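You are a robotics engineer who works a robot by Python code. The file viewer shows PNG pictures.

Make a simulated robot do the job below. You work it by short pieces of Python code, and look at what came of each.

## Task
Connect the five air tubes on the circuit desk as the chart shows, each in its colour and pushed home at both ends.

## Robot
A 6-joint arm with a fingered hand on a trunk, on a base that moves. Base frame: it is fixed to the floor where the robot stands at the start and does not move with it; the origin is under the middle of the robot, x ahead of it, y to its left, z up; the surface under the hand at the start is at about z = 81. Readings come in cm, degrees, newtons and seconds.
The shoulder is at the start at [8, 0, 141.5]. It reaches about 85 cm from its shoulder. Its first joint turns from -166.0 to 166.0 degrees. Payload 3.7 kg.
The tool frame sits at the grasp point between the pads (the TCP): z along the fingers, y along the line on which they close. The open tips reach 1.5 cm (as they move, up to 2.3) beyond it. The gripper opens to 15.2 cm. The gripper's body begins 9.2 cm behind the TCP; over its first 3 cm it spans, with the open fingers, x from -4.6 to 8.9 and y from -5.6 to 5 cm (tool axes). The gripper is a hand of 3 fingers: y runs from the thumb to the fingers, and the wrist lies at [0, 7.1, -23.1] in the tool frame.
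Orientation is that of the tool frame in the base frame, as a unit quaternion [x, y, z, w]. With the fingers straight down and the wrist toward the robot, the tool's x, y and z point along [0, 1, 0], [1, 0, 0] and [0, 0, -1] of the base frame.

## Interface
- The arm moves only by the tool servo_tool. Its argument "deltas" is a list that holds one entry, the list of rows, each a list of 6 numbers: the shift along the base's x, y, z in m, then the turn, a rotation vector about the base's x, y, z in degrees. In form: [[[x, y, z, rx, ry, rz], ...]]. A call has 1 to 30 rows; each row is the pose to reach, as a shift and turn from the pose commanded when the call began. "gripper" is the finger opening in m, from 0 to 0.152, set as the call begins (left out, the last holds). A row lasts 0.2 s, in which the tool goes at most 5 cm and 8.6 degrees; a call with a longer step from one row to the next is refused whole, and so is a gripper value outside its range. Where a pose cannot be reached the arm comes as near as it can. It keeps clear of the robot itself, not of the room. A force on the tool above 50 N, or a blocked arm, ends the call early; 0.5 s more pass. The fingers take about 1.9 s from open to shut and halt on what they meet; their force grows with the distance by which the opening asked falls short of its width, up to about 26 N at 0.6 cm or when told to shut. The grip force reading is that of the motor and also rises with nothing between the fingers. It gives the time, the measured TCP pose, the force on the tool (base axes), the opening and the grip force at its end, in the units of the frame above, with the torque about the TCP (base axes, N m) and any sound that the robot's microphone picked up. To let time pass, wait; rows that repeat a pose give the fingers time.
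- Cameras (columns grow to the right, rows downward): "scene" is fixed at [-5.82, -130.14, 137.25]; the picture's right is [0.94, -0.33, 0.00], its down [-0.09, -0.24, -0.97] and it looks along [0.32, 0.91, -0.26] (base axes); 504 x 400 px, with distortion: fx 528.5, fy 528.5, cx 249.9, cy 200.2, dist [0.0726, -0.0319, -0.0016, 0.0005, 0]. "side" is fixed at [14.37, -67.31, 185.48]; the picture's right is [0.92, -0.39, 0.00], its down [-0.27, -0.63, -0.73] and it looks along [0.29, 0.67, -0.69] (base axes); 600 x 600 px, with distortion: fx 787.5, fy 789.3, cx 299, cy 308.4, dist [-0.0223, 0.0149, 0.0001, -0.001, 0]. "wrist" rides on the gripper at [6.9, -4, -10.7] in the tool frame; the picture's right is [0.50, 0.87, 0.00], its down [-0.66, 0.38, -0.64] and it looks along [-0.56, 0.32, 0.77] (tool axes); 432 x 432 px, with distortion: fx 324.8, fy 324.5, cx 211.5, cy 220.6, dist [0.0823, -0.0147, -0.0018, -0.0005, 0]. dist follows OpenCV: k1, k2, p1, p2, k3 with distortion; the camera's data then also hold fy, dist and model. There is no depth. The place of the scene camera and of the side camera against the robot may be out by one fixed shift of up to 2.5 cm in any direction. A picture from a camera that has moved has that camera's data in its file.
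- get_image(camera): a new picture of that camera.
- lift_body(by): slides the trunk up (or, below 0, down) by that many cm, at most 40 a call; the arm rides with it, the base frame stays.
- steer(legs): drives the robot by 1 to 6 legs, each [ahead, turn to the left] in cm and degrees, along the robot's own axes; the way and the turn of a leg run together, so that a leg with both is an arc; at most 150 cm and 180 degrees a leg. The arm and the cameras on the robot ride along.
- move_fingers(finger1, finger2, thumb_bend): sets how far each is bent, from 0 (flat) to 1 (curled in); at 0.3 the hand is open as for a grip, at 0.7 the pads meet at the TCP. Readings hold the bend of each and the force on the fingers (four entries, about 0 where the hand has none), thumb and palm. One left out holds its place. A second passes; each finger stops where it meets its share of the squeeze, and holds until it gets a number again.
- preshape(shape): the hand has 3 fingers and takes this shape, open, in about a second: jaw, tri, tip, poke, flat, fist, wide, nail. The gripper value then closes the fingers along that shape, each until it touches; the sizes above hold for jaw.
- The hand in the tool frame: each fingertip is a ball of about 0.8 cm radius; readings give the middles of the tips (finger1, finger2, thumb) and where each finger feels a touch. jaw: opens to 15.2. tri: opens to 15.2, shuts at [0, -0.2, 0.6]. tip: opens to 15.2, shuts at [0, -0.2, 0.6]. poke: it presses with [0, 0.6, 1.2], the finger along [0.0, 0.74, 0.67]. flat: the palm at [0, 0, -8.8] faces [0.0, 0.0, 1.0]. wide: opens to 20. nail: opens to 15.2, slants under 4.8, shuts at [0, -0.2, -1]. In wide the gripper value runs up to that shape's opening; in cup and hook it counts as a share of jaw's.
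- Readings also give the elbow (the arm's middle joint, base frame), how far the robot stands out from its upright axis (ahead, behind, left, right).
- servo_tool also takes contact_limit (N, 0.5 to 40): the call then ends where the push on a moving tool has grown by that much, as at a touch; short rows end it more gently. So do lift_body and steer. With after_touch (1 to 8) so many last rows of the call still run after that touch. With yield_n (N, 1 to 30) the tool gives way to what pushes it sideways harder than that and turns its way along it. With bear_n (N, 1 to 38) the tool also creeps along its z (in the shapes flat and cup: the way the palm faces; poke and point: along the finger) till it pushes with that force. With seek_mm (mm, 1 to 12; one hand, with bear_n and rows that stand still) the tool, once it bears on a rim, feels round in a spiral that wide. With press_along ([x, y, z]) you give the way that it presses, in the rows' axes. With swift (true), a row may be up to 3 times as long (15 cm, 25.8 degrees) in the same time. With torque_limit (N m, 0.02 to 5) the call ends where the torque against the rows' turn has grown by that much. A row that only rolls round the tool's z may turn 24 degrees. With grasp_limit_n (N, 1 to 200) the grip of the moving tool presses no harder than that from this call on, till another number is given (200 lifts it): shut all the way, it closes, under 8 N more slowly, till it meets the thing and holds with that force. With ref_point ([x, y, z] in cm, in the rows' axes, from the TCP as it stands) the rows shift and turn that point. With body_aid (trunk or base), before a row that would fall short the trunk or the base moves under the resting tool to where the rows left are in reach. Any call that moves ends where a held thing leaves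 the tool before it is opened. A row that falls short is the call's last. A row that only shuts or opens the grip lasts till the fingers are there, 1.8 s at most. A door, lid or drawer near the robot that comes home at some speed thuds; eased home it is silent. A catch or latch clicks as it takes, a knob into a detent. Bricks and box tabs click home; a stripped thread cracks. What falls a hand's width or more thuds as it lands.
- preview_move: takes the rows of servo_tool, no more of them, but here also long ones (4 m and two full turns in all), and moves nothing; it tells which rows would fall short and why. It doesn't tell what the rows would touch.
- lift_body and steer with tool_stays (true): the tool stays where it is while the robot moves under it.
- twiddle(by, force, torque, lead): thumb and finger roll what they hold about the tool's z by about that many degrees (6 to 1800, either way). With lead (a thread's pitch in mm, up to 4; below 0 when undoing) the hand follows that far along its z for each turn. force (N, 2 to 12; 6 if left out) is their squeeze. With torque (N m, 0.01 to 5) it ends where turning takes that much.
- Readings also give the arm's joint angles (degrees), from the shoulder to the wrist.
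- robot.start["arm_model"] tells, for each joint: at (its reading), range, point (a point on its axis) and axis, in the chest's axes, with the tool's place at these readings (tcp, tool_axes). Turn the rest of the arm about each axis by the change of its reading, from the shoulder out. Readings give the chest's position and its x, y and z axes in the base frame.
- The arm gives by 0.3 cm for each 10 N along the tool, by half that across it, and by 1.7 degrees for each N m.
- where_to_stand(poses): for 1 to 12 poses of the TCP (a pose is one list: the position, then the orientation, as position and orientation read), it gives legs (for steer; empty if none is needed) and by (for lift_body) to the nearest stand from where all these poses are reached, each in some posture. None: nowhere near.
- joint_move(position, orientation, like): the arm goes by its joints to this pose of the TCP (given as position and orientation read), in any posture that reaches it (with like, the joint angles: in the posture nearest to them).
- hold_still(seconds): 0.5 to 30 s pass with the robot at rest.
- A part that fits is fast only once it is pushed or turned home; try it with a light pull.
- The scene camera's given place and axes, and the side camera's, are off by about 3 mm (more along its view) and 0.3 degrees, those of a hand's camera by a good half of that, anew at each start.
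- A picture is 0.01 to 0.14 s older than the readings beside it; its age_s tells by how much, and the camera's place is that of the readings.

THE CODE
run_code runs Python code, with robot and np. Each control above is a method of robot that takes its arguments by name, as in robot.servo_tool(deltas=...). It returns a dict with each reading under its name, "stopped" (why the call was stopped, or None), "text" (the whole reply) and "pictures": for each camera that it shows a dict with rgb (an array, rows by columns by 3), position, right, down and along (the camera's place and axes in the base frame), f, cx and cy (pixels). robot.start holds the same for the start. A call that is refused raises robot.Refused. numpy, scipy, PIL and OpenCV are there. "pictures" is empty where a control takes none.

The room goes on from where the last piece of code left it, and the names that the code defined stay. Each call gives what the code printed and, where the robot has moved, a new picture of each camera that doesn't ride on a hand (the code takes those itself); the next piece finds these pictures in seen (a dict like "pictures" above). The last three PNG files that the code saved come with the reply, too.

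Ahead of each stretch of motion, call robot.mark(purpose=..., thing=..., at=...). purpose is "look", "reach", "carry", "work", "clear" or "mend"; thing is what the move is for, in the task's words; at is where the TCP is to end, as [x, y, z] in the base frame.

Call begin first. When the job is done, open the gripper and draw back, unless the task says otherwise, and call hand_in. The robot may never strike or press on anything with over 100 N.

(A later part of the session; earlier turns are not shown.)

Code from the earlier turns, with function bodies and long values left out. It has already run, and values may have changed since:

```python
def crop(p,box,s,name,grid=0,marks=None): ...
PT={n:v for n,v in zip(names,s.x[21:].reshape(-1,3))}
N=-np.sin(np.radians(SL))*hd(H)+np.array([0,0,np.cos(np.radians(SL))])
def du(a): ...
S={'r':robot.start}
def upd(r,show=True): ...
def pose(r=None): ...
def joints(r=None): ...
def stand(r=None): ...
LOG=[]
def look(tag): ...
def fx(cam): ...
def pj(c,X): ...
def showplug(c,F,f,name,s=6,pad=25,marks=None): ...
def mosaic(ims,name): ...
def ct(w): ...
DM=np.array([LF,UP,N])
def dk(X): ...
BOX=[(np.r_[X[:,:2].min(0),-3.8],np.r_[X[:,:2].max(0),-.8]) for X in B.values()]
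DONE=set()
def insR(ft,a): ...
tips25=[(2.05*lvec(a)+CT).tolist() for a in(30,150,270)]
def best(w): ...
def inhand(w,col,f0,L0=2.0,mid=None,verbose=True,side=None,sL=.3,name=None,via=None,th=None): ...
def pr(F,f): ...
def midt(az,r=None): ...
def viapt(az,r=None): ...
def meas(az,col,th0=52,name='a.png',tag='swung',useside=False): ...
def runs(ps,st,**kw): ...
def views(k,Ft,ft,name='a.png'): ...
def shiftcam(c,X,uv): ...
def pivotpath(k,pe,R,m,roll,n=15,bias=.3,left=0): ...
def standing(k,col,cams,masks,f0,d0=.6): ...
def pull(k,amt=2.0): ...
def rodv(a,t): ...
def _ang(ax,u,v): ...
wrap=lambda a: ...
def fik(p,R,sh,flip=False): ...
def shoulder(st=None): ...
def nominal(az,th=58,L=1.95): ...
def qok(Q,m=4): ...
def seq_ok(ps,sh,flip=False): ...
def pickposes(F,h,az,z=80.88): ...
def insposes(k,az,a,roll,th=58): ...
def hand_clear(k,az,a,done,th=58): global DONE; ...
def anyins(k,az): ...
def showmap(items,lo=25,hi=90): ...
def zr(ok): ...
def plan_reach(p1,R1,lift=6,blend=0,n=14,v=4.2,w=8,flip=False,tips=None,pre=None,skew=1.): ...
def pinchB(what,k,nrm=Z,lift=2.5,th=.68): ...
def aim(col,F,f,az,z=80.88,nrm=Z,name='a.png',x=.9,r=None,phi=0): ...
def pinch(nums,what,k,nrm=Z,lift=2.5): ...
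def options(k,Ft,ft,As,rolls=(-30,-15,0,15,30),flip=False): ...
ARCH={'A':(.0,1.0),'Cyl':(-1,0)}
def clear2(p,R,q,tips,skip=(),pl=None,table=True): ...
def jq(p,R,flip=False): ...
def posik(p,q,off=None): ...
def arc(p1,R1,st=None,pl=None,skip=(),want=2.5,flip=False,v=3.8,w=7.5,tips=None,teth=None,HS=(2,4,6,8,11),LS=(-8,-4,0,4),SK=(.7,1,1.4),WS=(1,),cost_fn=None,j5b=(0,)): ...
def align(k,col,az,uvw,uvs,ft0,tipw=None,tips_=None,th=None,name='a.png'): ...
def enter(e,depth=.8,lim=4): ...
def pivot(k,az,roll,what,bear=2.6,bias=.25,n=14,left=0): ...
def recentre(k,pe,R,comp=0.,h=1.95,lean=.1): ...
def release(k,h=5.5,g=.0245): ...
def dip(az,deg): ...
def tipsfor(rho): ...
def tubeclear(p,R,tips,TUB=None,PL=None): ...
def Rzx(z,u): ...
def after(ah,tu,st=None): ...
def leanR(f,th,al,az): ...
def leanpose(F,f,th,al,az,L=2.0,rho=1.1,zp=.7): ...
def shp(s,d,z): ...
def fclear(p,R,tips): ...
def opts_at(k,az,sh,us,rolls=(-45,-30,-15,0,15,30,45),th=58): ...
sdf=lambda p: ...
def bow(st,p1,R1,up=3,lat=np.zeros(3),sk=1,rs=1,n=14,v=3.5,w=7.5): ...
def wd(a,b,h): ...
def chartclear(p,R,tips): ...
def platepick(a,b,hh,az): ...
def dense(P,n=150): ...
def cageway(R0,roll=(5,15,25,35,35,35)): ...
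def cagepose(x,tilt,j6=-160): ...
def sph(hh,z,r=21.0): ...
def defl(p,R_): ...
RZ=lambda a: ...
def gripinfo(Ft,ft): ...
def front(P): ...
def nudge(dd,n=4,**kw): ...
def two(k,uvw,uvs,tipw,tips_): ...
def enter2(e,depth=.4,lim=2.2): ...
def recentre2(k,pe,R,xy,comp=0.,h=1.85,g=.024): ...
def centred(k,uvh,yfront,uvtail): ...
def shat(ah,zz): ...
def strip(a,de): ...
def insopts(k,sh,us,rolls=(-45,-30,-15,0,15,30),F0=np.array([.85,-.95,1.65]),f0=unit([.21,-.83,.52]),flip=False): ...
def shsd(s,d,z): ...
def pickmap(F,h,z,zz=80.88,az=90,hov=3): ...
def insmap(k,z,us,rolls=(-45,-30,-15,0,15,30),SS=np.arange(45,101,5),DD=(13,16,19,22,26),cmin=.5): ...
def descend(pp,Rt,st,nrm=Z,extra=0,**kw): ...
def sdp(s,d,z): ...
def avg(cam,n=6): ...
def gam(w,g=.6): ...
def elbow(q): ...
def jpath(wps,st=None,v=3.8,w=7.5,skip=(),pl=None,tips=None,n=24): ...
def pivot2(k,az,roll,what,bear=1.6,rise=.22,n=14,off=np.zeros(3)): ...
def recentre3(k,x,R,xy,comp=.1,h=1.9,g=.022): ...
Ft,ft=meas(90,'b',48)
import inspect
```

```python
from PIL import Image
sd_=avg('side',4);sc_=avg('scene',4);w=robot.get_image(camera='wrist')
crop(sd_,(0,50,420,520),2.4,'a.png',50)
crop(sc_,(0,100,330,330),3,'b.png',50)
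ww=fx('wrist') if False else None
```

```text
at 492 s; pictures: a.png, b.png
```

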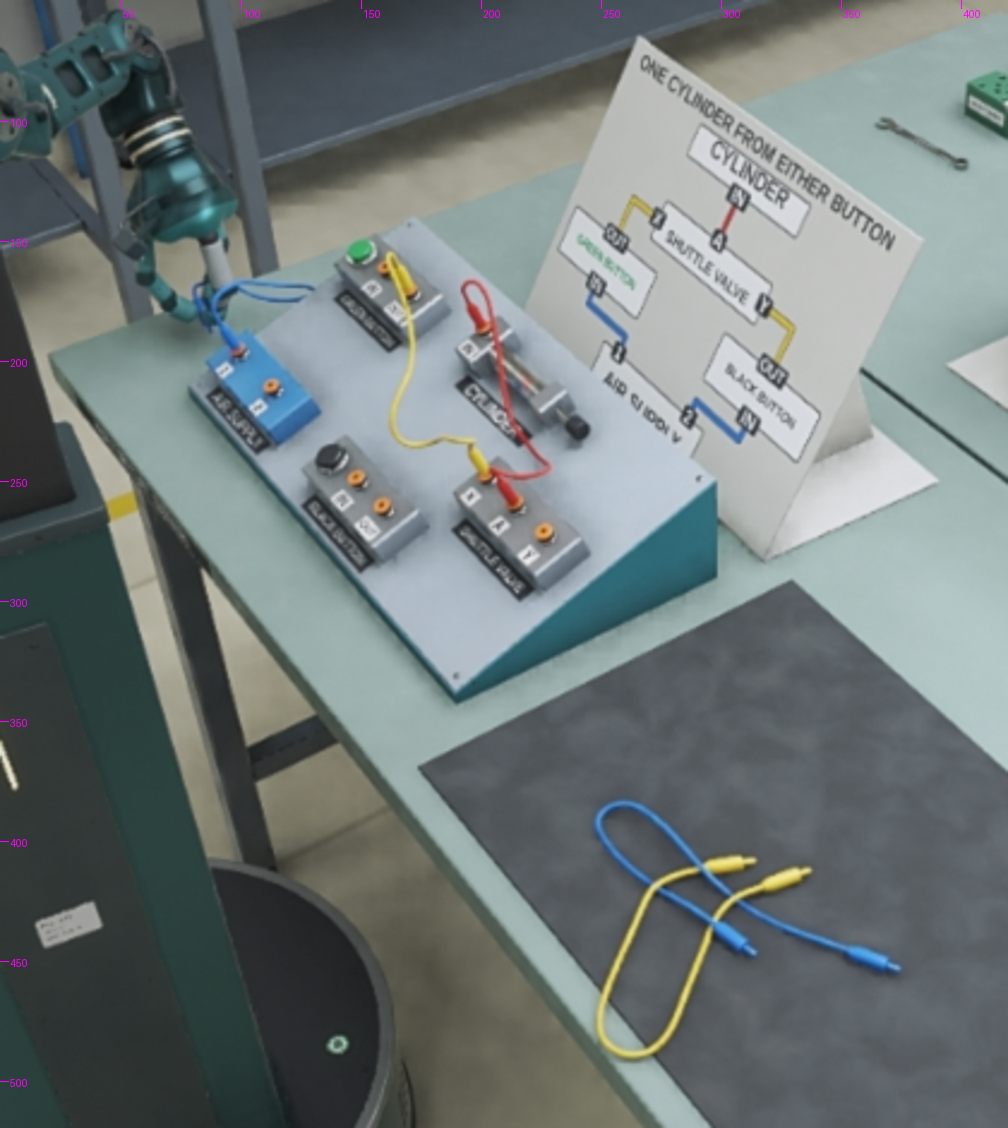

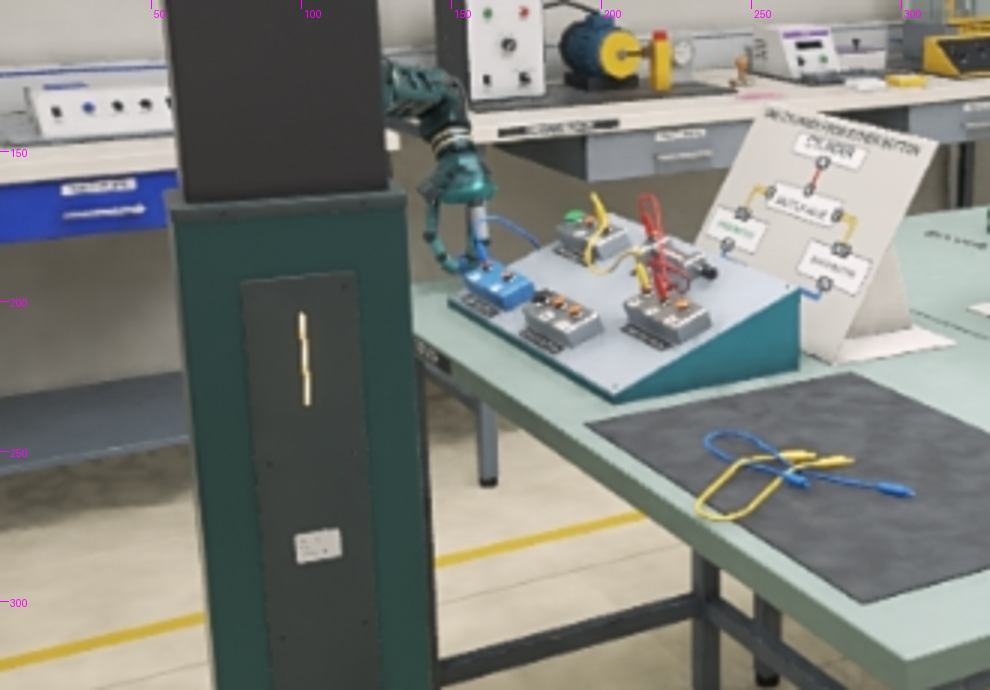

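```python
print(pose(), joints(), stand(), shoulder())
print(Ft,ft,DONE,ARCH)
w=look('before carry Gin');crop(gam(w,.8),(0,0,432,432),2.3,'a.png',50)
crop(sd_,(50,120,200,230),7,'b.png',10)
print(S['r']['finger forces'],S['r']['fingertips'],S['r']['bend'])
for D in (0,-4,-8):
    print(D,sdf(shat(D,143.7)),insopts('Gin',shat(D,143.7),range(105,196,15),F0=Ft,f0=ft))
print(dk(pose()[0]),dk(PT['Gin']))
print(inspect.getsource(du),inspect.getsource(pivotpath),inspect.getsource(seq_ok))
```

```text
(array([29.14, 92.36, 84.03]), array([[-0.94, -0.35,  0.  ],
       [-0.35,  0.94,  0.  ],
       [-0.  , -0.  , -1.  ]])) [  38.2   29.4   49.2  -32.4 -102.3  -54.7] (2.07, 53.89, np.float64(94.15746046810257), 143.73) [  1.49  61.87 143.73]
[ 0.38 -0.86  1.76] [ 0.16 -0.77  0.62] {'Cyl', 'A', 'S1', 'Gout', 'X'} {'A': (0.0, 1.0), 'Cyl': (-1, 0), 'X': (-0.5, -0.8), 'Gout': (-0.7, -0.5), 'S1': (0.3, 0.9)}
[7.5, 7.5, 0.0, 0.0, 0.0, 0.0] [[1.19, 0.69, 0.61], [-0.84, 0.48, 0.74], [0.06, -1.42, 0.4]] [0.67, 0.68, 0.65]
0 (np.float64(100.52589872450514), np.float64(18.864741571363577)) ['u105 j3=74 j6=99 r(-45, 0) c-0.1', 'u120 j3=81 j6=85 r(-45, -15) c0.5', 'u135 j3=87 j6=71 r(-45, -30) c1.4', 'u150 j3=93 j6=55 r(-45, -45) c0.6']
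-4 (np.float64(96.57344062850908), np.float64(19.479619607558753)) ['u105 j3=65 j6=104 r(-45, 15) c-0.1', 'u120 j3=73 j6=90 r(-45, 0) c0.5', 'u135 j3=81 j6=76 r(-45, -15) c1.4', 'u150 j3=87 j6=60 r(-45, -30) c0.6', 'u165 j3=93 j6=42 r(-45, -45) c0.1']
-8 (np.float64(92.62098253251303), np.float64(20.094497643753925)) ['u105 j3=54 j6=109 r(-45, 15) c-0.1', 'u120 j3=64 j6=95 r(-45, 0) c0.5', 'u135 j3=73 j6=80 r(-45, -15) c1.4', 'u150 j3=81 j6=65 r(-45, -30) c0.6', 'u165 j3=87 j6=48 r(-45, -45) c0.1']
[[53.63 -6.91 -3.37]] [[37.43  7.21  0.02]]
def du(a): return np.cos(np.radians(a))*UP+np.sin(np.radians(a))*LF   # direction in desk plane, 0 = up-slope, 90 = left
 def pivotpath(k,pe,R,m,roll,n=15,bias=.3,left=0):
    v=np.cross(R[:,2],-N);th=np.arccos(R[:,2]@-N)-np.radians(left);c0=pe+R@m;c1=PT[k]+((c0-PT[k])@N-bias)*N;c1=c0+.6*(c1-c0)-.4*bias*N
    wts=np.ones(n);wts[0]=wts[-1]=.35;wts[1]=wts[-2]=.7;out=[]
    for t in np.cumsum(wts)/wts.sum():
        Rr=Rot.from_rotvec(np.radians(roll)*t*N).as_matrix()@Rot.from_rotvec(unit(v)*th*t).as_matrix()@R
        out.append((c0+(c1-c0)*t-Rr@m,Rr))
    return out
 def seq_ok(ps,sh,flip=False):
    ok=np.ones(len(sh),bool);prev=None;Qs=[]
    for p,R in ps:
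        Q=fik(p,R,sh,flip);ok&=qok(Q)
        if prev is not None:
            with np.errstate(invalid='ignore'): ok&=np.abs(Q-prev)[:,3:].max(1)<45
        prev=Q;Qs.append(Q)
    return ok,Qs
at 492 s; pictures: a.png, b.png
```

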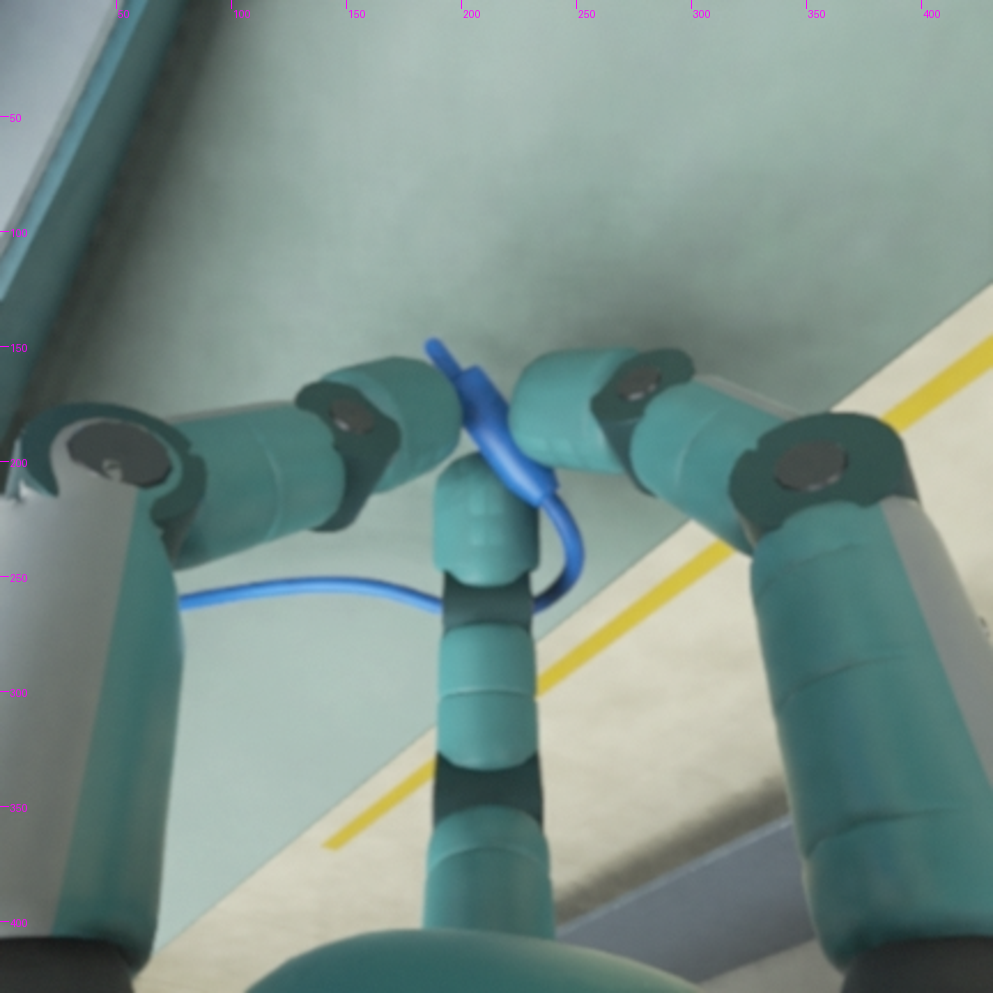

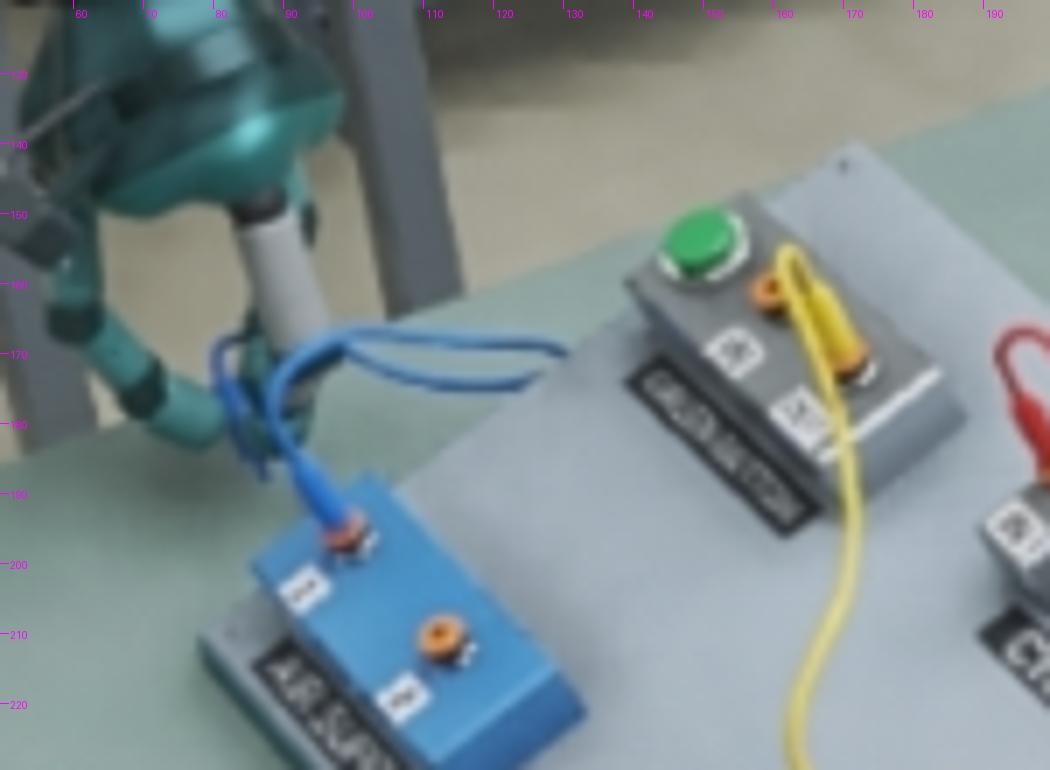

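```python
k='Gin'
tipsP=S['r']['fingertips']
for D in (0,-6):
  sh=shat(D,143.7)
  for u in (120,128,135,142,150):
    R_=insR(ft,u);p=PT[k]+.4*N-R_@Ft;m=Ft-1.85*ft
    c_in=clear2(p,R_,joints(),tipsP,[k],table=False)
    o=[]
    for ro in (-60,-45,-30,-15):
        pp=pivotpath(k,p,R_,m,ro,n=6);pe_,Re_=pp[-1]
        Q=np.array([fik(a,b,sh[None])[0] for a,b in pp+[(pe_+5*N,Re_)]])
        cc=min(clear2(a,b,joints(),tipsP,[k],table=False) for a,b in pp)
        c2=clear2(pe_-.7*N,Re_,joints(),tips25,[k],table=False)
        o.append('r%d j5 %d/%d j6 %d c%.1f %s/%.1f %s'%(ro,Q[:-1,4].min(),Q[-1,4],Q[-1,5],cc[0],cc[1],c2[0],c2[1]) if not np.isnan(Q).any() else 'r%d nan'%ro)
    print(D,u,'in %.1f %s'%c_in,o)
```

```text
0 120 in 0.4 gbtn ['r-60 j5 -92/-84 j6 111 c0.2 gbtn/-0.1 gbtn', 'r-45 j5 -94/-94 j6 99 c0.3 gbtn/-0.2 gbtn', 'r-30 j5 -96/-103 j6 87 c0.4 gbtn/-0.1 gbtn', 'r-15 j5 -103/-112 j6 76 c0.5 gbtn/0.1 archGout']
0 128 in 0.9 gbtn ['r-60 j5 -94/-89 j6 104 c0.5 gbtn/-0.2 gbtn', 'r-45 j5 -96/-99 j6 93 c0.6 gbtn/-0.2 gbtn', 'r-30 j5 -100/-108 j6 81 c0.8 gbtn/0.0 gbtn', 'r-15 j5 -108/-117 j6 70 c0.3 archGout/-0.5 archGout']
0 135 in 1.1 box1 ['r-60 j5 -95/-94 j6 99 c0.7 gbtn/-0.2 gbtn', 'r-45 j5 -98/-103 j6 87 c0.8 gbtn/-0.1 gbtn', 'r-30 j5 -103/-112 j6 76 c0.7 archGout/0.1 archGout', 'r-15 j5 -111/-120 j6 64 c0.0 archGout/-0.8 archGout']
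0 142 in 1.1 box1 ['r-60 j5 -97/-98 j6 94 c0.8 gbtn/-0.2 gbtn', 'r-45 j5 -101/-107 j6 82 c0.9 gbtn/0.0 gbtn', 'r-30 j5 -107/-116 j6 70 c0.3 archGout/-0.4 archGout', 'r-15 j5 -114/-124 j6 57 c-0.1 archGout/-0.9 archGout']
0 150 in 0.5 archS1 ['r-60 j5 -99/-103 j6 87 c0.9 gbtn/-0.1 gbtn', 'r-45 j5 -104/-112 j6 76 c0.7 archGout/0.1 archGout', 'r-30 j5 -111/-120 j6 64 c0.0 archGout/-0.8 archGout', 'r-15 j5 -118/-127 j6 50 c-0.1 archGout/-1.0 archGout']
-6 120 in 0.4 gbtn ['r-60 j5 -89/-78 j6 117 c0.2 gbtn/-0.1 gbtn', 'r-45 j5 -90/-88 j6 105 c0.3 gbtn/-0.2 gbtn', 'r-30 j5 -92/-97 j6 93 c0.4 gbtn/-0.1 gbtn', 'r-15 j5 -98/-106 j6 81 c0.5 gbtn/0.1 archGout']
-6 128 in 0.9 gbtn ['r-60 j5 -90/-83 j6 110 c0.5 gbtn/-0.2 gbtn', 'r-45 j5 -92/-93 j6 98 c0.6 gbtn/-0.2 gbtn', 'r-30 j5 -95/-102 j6 87 c0.8 gbtn/0.0 gbtn', 'r-15 j5 -102/-111 j6 75 c0.3 archGout/-0.5 archGout']
-6 135 in 1.1 box1 ['r-60 j5 -92/-88 j6 105 c0.7 gbtn/-0.2 gbtn', 'r-45 j5 -94/-97 j6 93 c0.8 gbtn/-0.1 gbtn', 'r-30 j5 -98/-106 j6 81 c0.7 archGout/0.1 archGout', 'r-15 j5 -106/-115 j6 69 c0.0 archGout/-0.8 archGout']
-6 142 in 1.1 box1 ['r-60 j5 -94/-92 j6 99 c0.8 gbtn/-0.2 gbtn', 'r-45 j5 -96/-102 j6 88 c0.9 gbtn/0.0 gbtn', 'r-30 j5 -102/-110 j6 76 c0.3 archGout/-0.4 archGout', 'r-15 j5 -109/-118 j6 63 c-0.1 archGout/-0.9 archGout']
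-6 150 in 0.5 archS1 ['r-60 j5 -96/-97 j6 93 c0.9 gbtn/-0.1 gbtn', 'r-45 j5 -99/-106 j6 81 c0.7 archGout/0.1 archGout', 'r-30 j5 -106/-115 j6 69 c0.0 archGout/-0.8 archGout', 'r-15 j5 -112/-122 j6 56 c-0.1 archGout/-1.0 archGout']
at 492 s; pictures: none, as the robot has not moved
```

```python
Ri=insR(ft,135);ph=PT[k]+1.3*N-Ri@(Ft+.96*ft)
ps,st_=arc(ph,Ri,pl=(Ft,ft),skip=[k],HS=(4,6,8),LS=(-2,0,2,4),WS=(.8,1,1.3),v=3.0,w=7)
print(np.array([dk(p+R@(Ft+.96*ft))[0] for p,R in ps]).round(1).tolist())
```

```text
qa [  38.   30.   49.  -32. -102.  -55.] qb [ 49.   7.  92. -24. -88.  70.] bow 8 4 1 0.8 0 len 28 cost 52
[(3.0, 'archS1'), (2.2, 'archS1'), (1.9, 'archS1'), (2.3, 'archS1'), (2.9, 'archS1'), (3.5, 'archS1'), (3.5, 'gbtn'), (3.5, 'gbtn'), (3.4, 'gbtn'), (3.3, 'gbtn'), (2.8, 'gbtn'), (2.3, 'gbtn'), (2.2, 'gbtn'), (2.0, 'Gout')]
rows 24 worst 0.01 maxstep 9.0 min [  38.    2.   49.  -32. -104.  -55.] max [ 49.  29. 104. -24. -88.  70.] end [ 49.   7.  92. -24. -88.  70.]
[[54, -7, -4], [53, -6, -3], [53, -4, -2], [52, -2, 0], [50, 0, 1], [49, 3, 3], [48, 5, 5], [46, 7, 6], [44, 8, 6], [42, 8, 6], [40, 8, 5], [38, 7, 4]]
[[51.9, -7.8, -5.4], [51.9, -7.3, -5.2], [51.8, -6.6, -4.8], [51.6, -5.9, -4.5], [51.5, -5.1, -4.1], [51.1, -4.0, -3.4], [50.7, -2.9, -2.6], [50.3, -1.6, -1.7], [49.8, -0.3, -0.9], [49.2, 0.9, -0.0], [48.6, 2.2, 0.8], [47.9, 3.4, 1.7], [47.2, 4.6, 2.4], [46.5, 5.6, 3.0], [45.7, 6.5, 3.5], [44.8, 7.3, 3.9], [43.9, 7.9, 4.1], [43.0, 8.2, 4.1], [41.9, 8.4, 3.8], [40.9, 8.3, 3.4], [39.8, 8.1, 2.8], [38.7, 7.7, 2.1], [37.8, 7.4, 1.6], [37.4, 7.2, 1.3]]
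at 492 s; pictures: none, as the robot has not moved
```

```python
ps,st_=arc(ph,Ri,pl=(Ft,ft),skip=[k],HS=(8,),LS=(2,3),SK=(.7,),WS=(.9,1),v=3.0,w=7)
print(np.array([dk(p+R@(Ft+.96*ft))[0] for p,R in ps]).round(1).tolist())
cl=min(clear2(p,R,joints(),tipsP,[k],(Ft,ft)) for p,R in ps);print(cl)
assert cl[0]>1.2
robot.mark(purpose='carry',thing='blue tube, second plug, to GREEN BUTTON IN',at=ph.tolist())
r=runs(ps,st_)
w,c,sd_,sc_=views(k,Ft,ft);crop(gam(w,.8),(0,0,432,432),2.3,'b.png',50)
```

```text
qa [  38.   30.   49.  -32. -102.  -55.] qb [ 49.   7.  92. -24. -88.  70.] bow 8 2 0.7 0.9 0 len 27 cost 59
[(3.0, 'archS1'), (2.3, 'archS1'), (1.9, 'archS1'), (2.0, 'archS1'), (2.2, 'archS1'), (2.4, 'archS1'), (2.6, 'archS1'), (2.7, 'archS1'), (2.7, 'archS1'), (2.5, 'gbtn'), (2.1, 'gbtn'), (1.7, 'gbtn'), (2.0, 'gbtn'), (2.0, 'Gout')]
rows 24 worst 0.01 maxstep 10.0 min [  38.   -1.   49.  -32. -104.  -55.] max [ 49.  29. 108. -24. -88.  70.] end [ 49.   7.  92. -24. -88.  70.]
[[54, -7, -4], [53, -6, -2], [53, -4, 0], [52, -2, 2], [50, 0, 4], [49, 2, 5], [47, 4, 6], [45, 5, 6], [43, 6, 6], [41, 6, 5], [39, 7, 5], [38, 7, 4]]
[[52.0, -7.8, -5.3], [51.9, -7.3, -4.7], [51.8, -6.5, -3.9], [51.7, -5.7, -3.1], [51.6, -4.9, -2.3], [51.3, -3.9, -1.3], [50.8, -2.7, -0.2], [50.3, -1.6, 0.7], [49.7, -0.5, 1.6], [49.1, 0.6, 2.3], [48.4, 1.6, 2.9], [47.6, 2.6, 3.3], [46.8, 3.5, 3.6], [46.0, 4.2, 3.8], [45.1, 4.9, 3.8], [44.2, 5.5, 3.7], [43.3, 5.9, 3.5], [42.3, 6.3, 3.2], [41.4, 6.6, 2.9], [40.4, 6.8, 2.5], [39.4, 7.0, 2.1], [38.5, 7.1, 1.7], [37.8, 7.2, 1.5], [37.4, 7.2, 1.3]]
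(np.float64(1.4129593818745434), 'table')
{'stopped': None, 'time': 496.8, 'position': [42.53, 79.26, 95.81], 'wrist_force': [0.1, -0.6, -0.1], 'moment': [0.0, -0.02, 0.03], 'finger_gap': 0.8, 'grasp_force': 7.6, 'bend': [0.68, 0.67, 0.65], 'finger forces': [7.6, 7.5, 0.0, 0.0, 0.1, 0.0], 'fingertips': [[0.98, 0.6, 0.43], [-1.14, 0.58, 0.76], [0.06, -1.42, 0.4]], 'joint angles': [48.9, 7.1, 0.0, 93.2, -23.6, -87.9, 69.7]}
  > touch: [[0.49, 0.57, 0.55], [-0.51, 0.62, 0.68], -]
  > joints allow a turn about the tool's z of: [80.0, -260.0]
tip-port (a,b,h) [-0.03  0.1   1.47] dir [ 0. -0. -1.]
[[186.4, 148.5], [199.0, 165.4], [165.7, 123.7]]
[[157.4, 155.3], [155.5, 152.2], [159.8, 160.2]]
[[194.9, 169.2], [194.2, 167.1], [195.9, 172.4]]
at 497 s; pictures: scene, side, a.png, b.png
```

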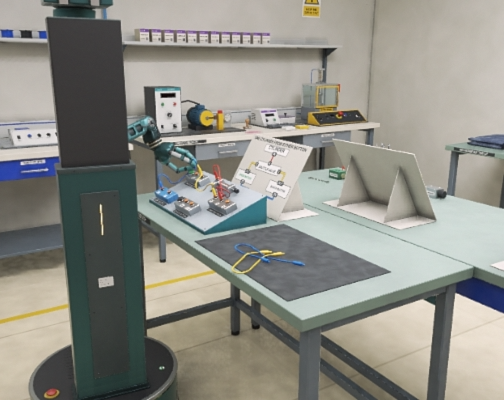

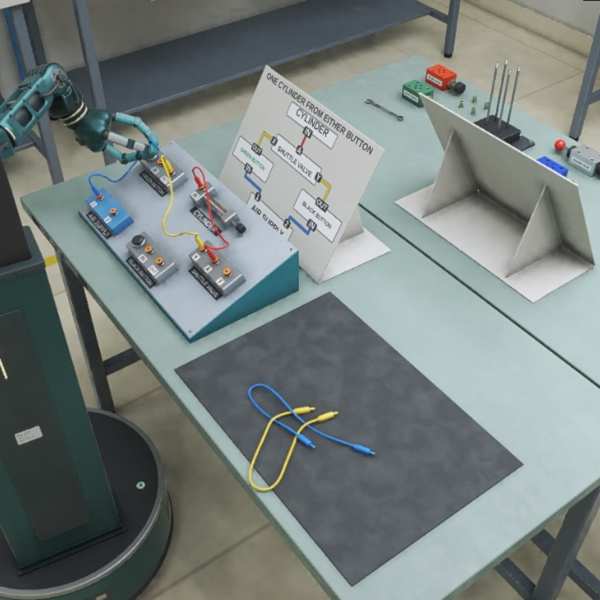

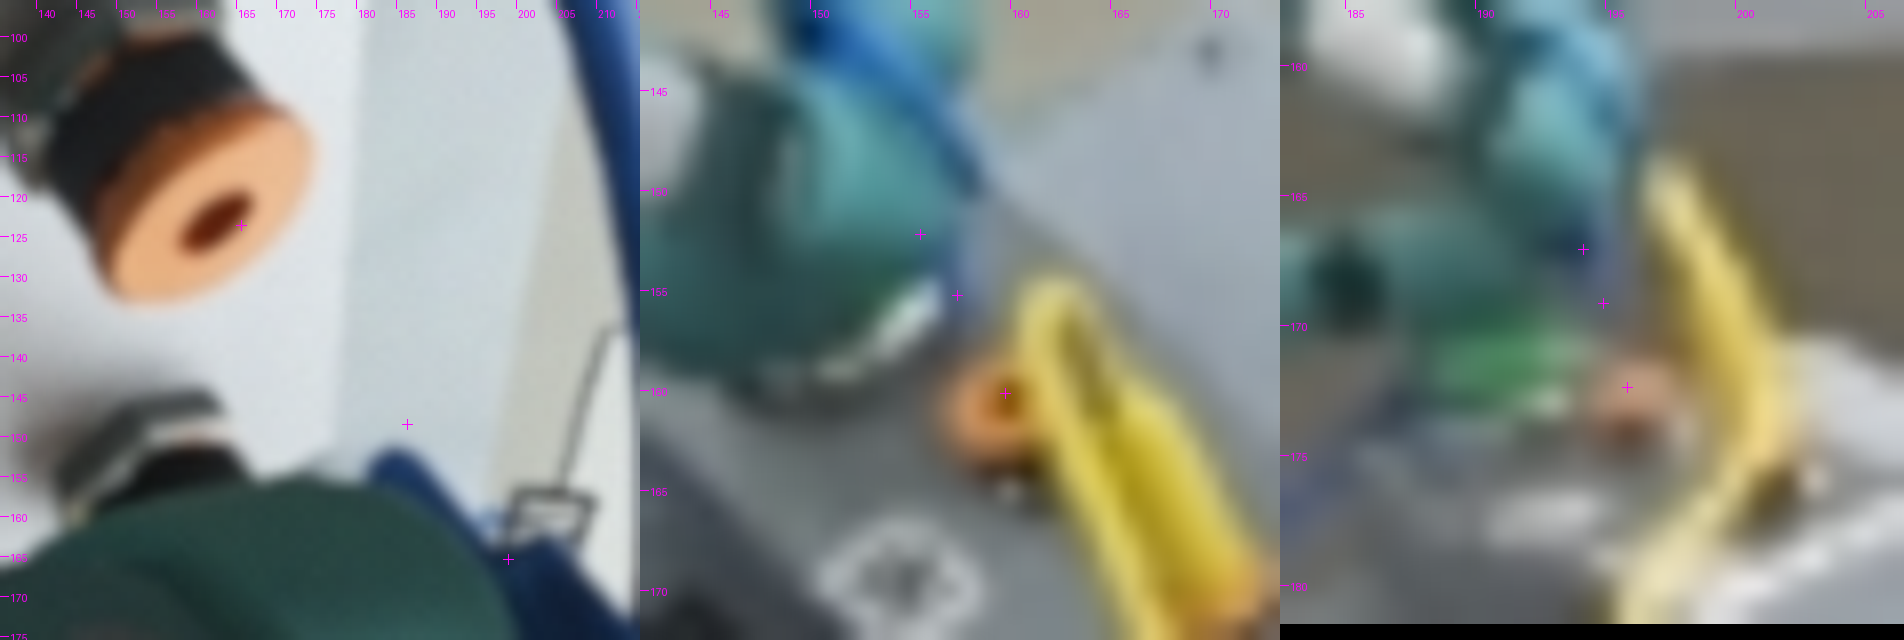

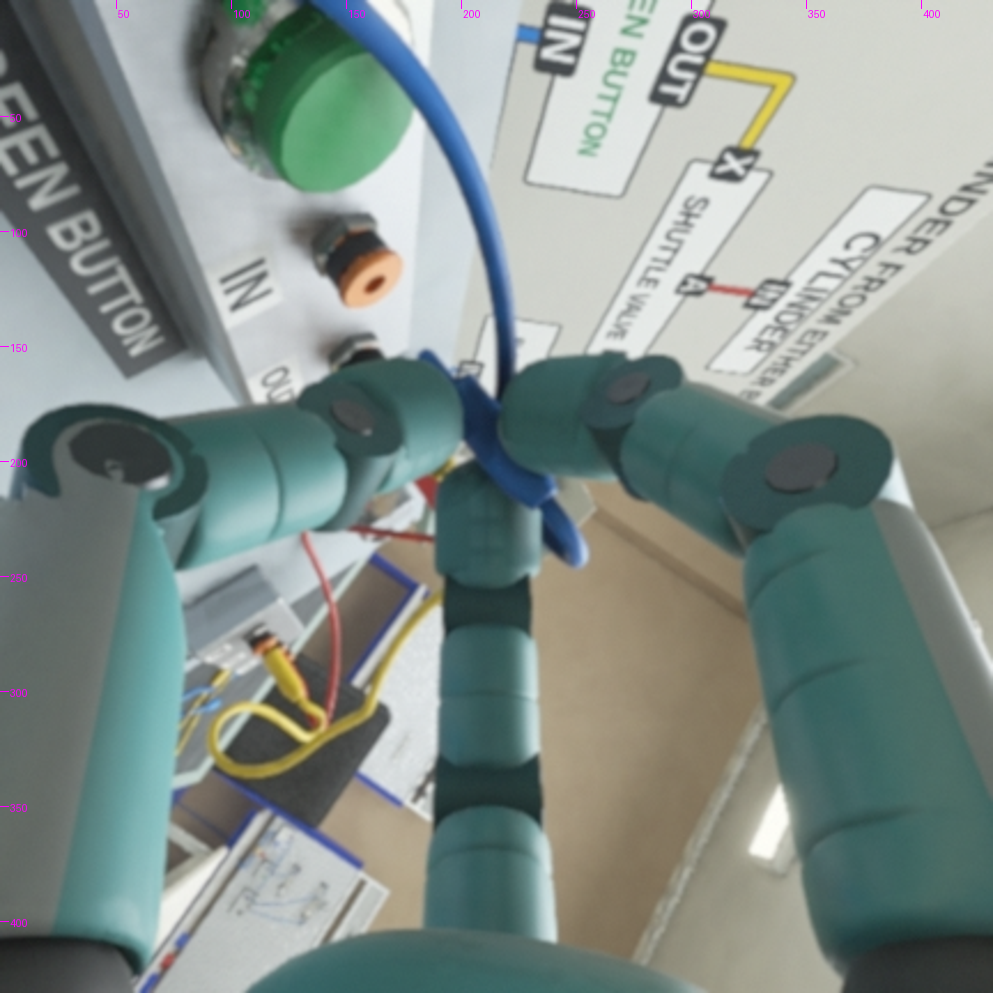

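```python
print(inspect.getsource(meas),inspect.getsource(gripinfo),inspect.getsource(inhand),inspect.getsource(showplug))
sd_=avg('side',10)
mosaic([crop(gam(w,.6),(165,135,265,255),7,None,5),crop(sd_,(120,120,185,185),13,None,5)],'a.png')
```

```text
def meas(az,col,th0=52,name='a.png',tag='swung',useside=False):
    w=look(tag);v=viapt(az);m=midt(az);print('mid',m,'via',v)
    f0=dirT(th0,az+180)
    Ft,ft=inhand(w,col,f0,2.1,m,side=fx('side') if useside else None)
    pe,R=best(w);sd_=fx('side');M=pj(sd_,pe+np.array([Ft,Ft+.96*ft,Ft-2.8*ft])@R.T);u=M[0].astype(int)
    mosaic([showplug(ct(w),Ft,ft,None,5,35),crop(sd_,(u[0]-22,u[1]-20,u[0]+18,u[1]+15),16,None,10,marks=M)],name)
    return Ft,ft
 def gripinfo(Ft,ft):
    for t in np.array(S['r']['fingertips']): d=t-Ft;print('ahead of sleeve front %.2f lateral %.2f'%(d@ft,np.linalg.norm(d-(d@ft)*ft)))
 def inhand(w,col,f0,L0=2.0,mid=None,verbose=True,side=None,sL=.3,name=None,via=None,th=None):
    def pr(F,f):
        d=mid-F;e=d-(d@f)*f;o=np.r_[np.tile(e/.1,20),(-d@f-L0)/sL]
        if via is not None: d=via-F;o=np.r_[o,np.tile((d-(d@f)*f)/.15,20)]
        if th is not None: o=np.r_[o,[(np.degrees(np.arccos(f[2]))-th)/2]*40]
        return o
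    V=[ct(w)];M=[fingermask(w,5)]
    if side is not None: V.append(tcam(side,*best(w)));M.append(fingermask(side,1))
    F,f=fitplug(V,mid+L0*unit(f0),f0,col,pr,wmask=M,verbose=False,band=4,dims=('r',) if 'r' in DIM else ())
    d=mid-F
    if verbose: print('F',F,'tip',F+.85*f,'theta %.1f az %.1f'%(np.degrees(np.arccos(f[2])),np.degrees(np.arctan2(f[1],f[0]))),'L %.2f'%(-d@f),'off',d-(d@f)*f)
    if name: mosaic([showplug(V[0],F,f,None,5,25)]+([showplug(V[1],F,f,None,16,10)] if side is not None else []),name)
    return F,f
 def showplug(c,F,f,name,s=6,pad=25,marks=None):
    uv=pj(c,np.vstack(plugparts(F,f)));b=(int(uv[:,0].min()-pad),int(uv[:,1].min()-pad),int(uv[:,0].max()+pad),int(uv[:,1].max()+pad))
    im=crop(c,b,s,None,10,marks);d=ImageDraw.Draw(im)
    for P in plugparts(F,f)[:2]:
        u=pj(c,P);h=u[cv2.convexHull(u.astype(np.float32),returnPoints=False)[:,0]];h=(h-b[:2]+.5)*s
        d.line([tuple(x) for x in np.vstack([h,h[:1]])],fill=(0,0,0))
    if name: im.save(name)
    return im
at 497 s; pictures: a.png
```

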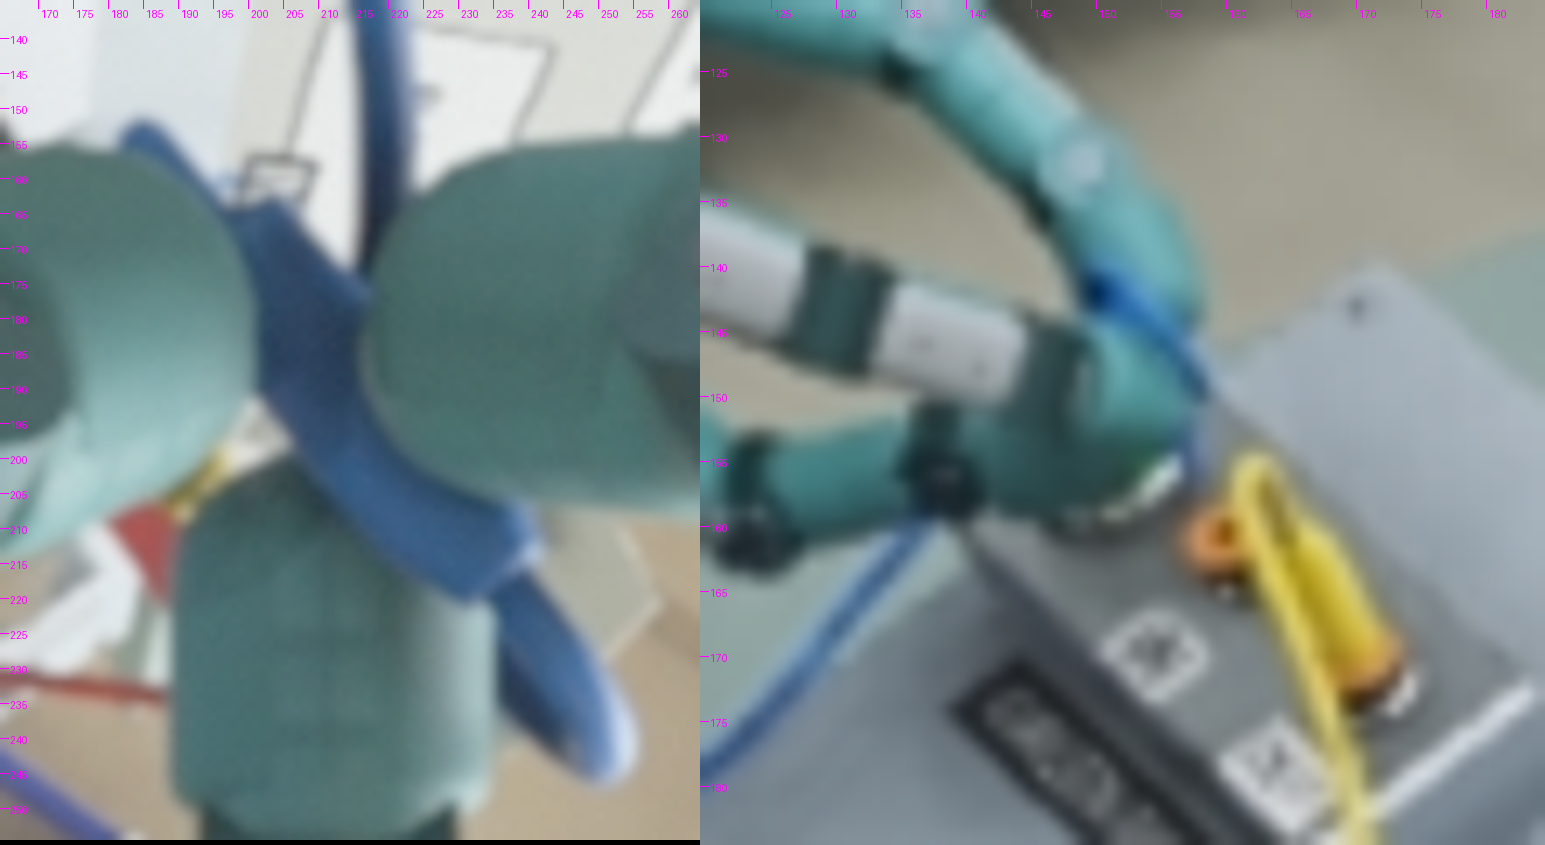

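```python
Ft0,ft0=Ft.copy(),ft.copy()
Ft,ft=meas(90,'b',52,name='b.png');gripinfo(Ft,ft)
tipT=Ft+.96*ft
print(pj(ct(LOG[-1]),tipT))
e,e0=two(k,(162.6,123.2),(159.8,160.2),(182.8,152.2),(157.3,156.6))
pe,R=best(LOG[-1]);print((R@ft)@DM.T)
crop(gam(sd_,.8),(150,146,168,166),45,'a.png',1)
```

```text
mid [-0.01  0.59  0.61] via None
F [ 0.1  -0.85  1.79] tip [ 0.19 -1.5   2.33] theta 50.6 az -82.5 L 1.86 off [0.08 0.02 0.01]
ahead of sleeve front -1.88 lateral 1.08
ahead of sleeve front -1.87 lateral 1.06
ahead of sleeve front -0.45 lateral 1.43
[[183.4  154.18]]
tip-port [-0.33  0.03  1.59] (readings only [-0.32 -0.08  1.51] )
two-view [-0.3   0.02  1.5 ] [-0.62  0.13  0.74 -1.32]
[-0.05 -0.03 -1.  ]
at 497 s; pictures: b.png, a.png
```

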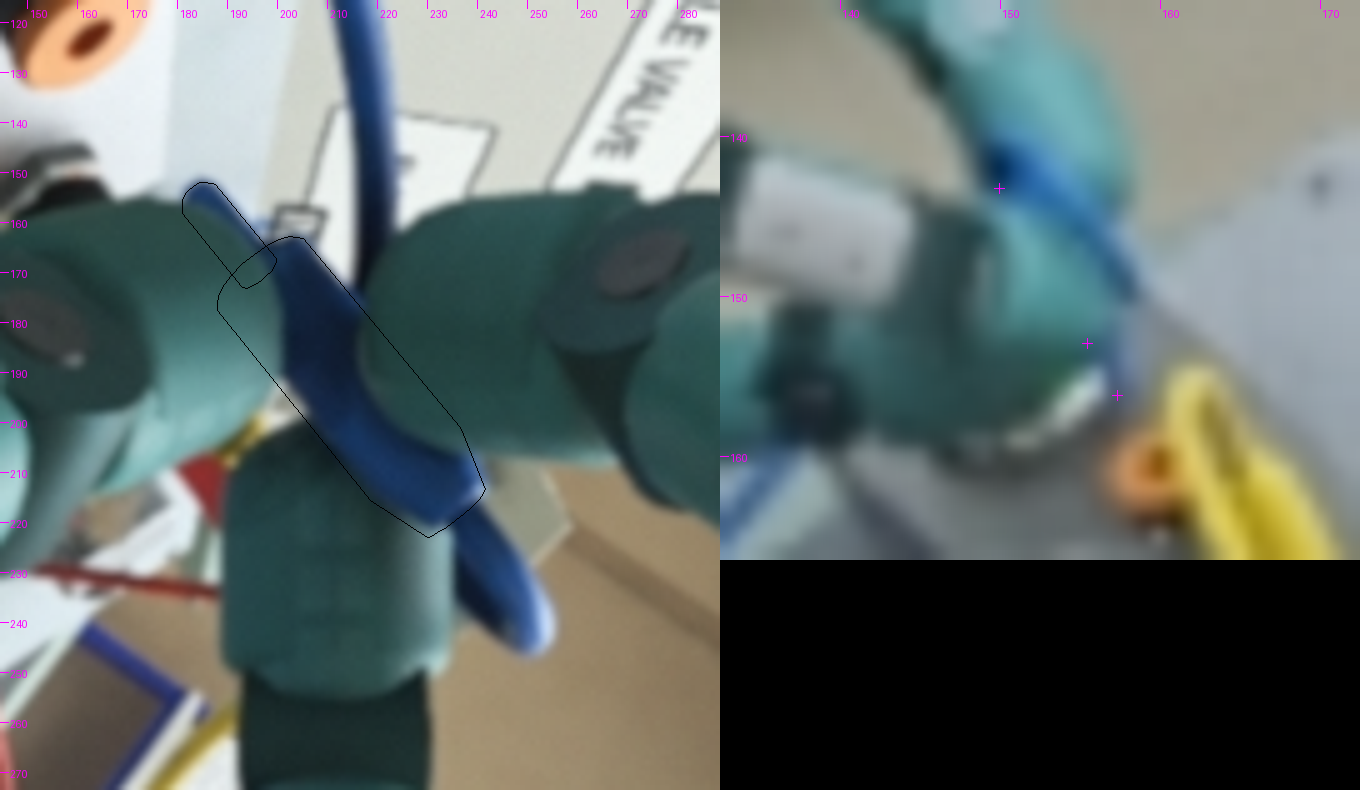

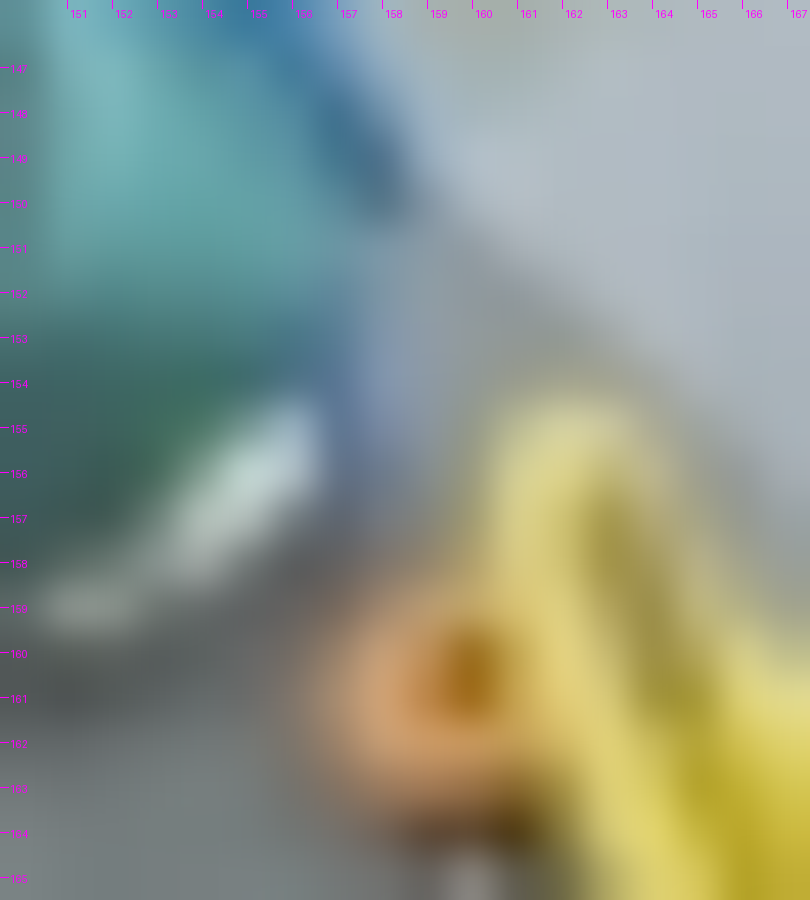

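```python
robot.mark(purpose='carry',thing='blue plug into GREEN BUTTON IN',at=(pose()[0]+np.array([.32,-.02,-1.85])@DM).tolist())
r=nudge([.32,-.02,-1.05])
w,c,sd_,sc_=views(k,Ft,ft);sd_=avg('side',10)
mosaic([crop(gam(w,.6),(155,120,215,180),13,None,5,marks=pj(ct(w),tipT)),crop(gam(sd_,.8),(150,148,168,166),43,None,1)],'b.png')
```

```text
{'stopped': None, 'time': 497.9, 'position': [42.99, 79.58, 94.92], 'wrist_force': [0.1, -0.1, 0.3], 'moment': [0.01, -0.03, 0.03], 'finger_gap': 0.8, 'grasp_force': 7.2, 'bend': [0.68, 0.67, 0.65], 'finger forces': [7.5, 7.4, 0.0, 0.0, 0.0, 0.0], 'fingertips': [[0.98, 0.6, 0.43], [-1.14, 0.58, 0.76], [0.06, -1.42, 0.4]], 'joint angles': [48.6, 8.1, 0.0, 89.9, -23.7, -85.9, 70.8]}
  > touch: [[0.44, 0.64, 0.61], [-0.45, 0.61, 0.72], -]
  > joints allow a turn about the tool's z of: [80.0, -260.0]
tip-port (a,b,h) [-0.03  0.03  0.4 ] dir [-0.05 -0.03 -1.  ]
[[183.4, 154.2], [196.3, 170.0], [177.8, 147.3]]
[[159.2, 158.9], [157.3, 155.7], [159.8, 160.2]]
[[195.6, 171.5], [194.9, 169.4], [195.9, 172.4]]
at 498 s; pictures: scene, side, a.png, b.png
```

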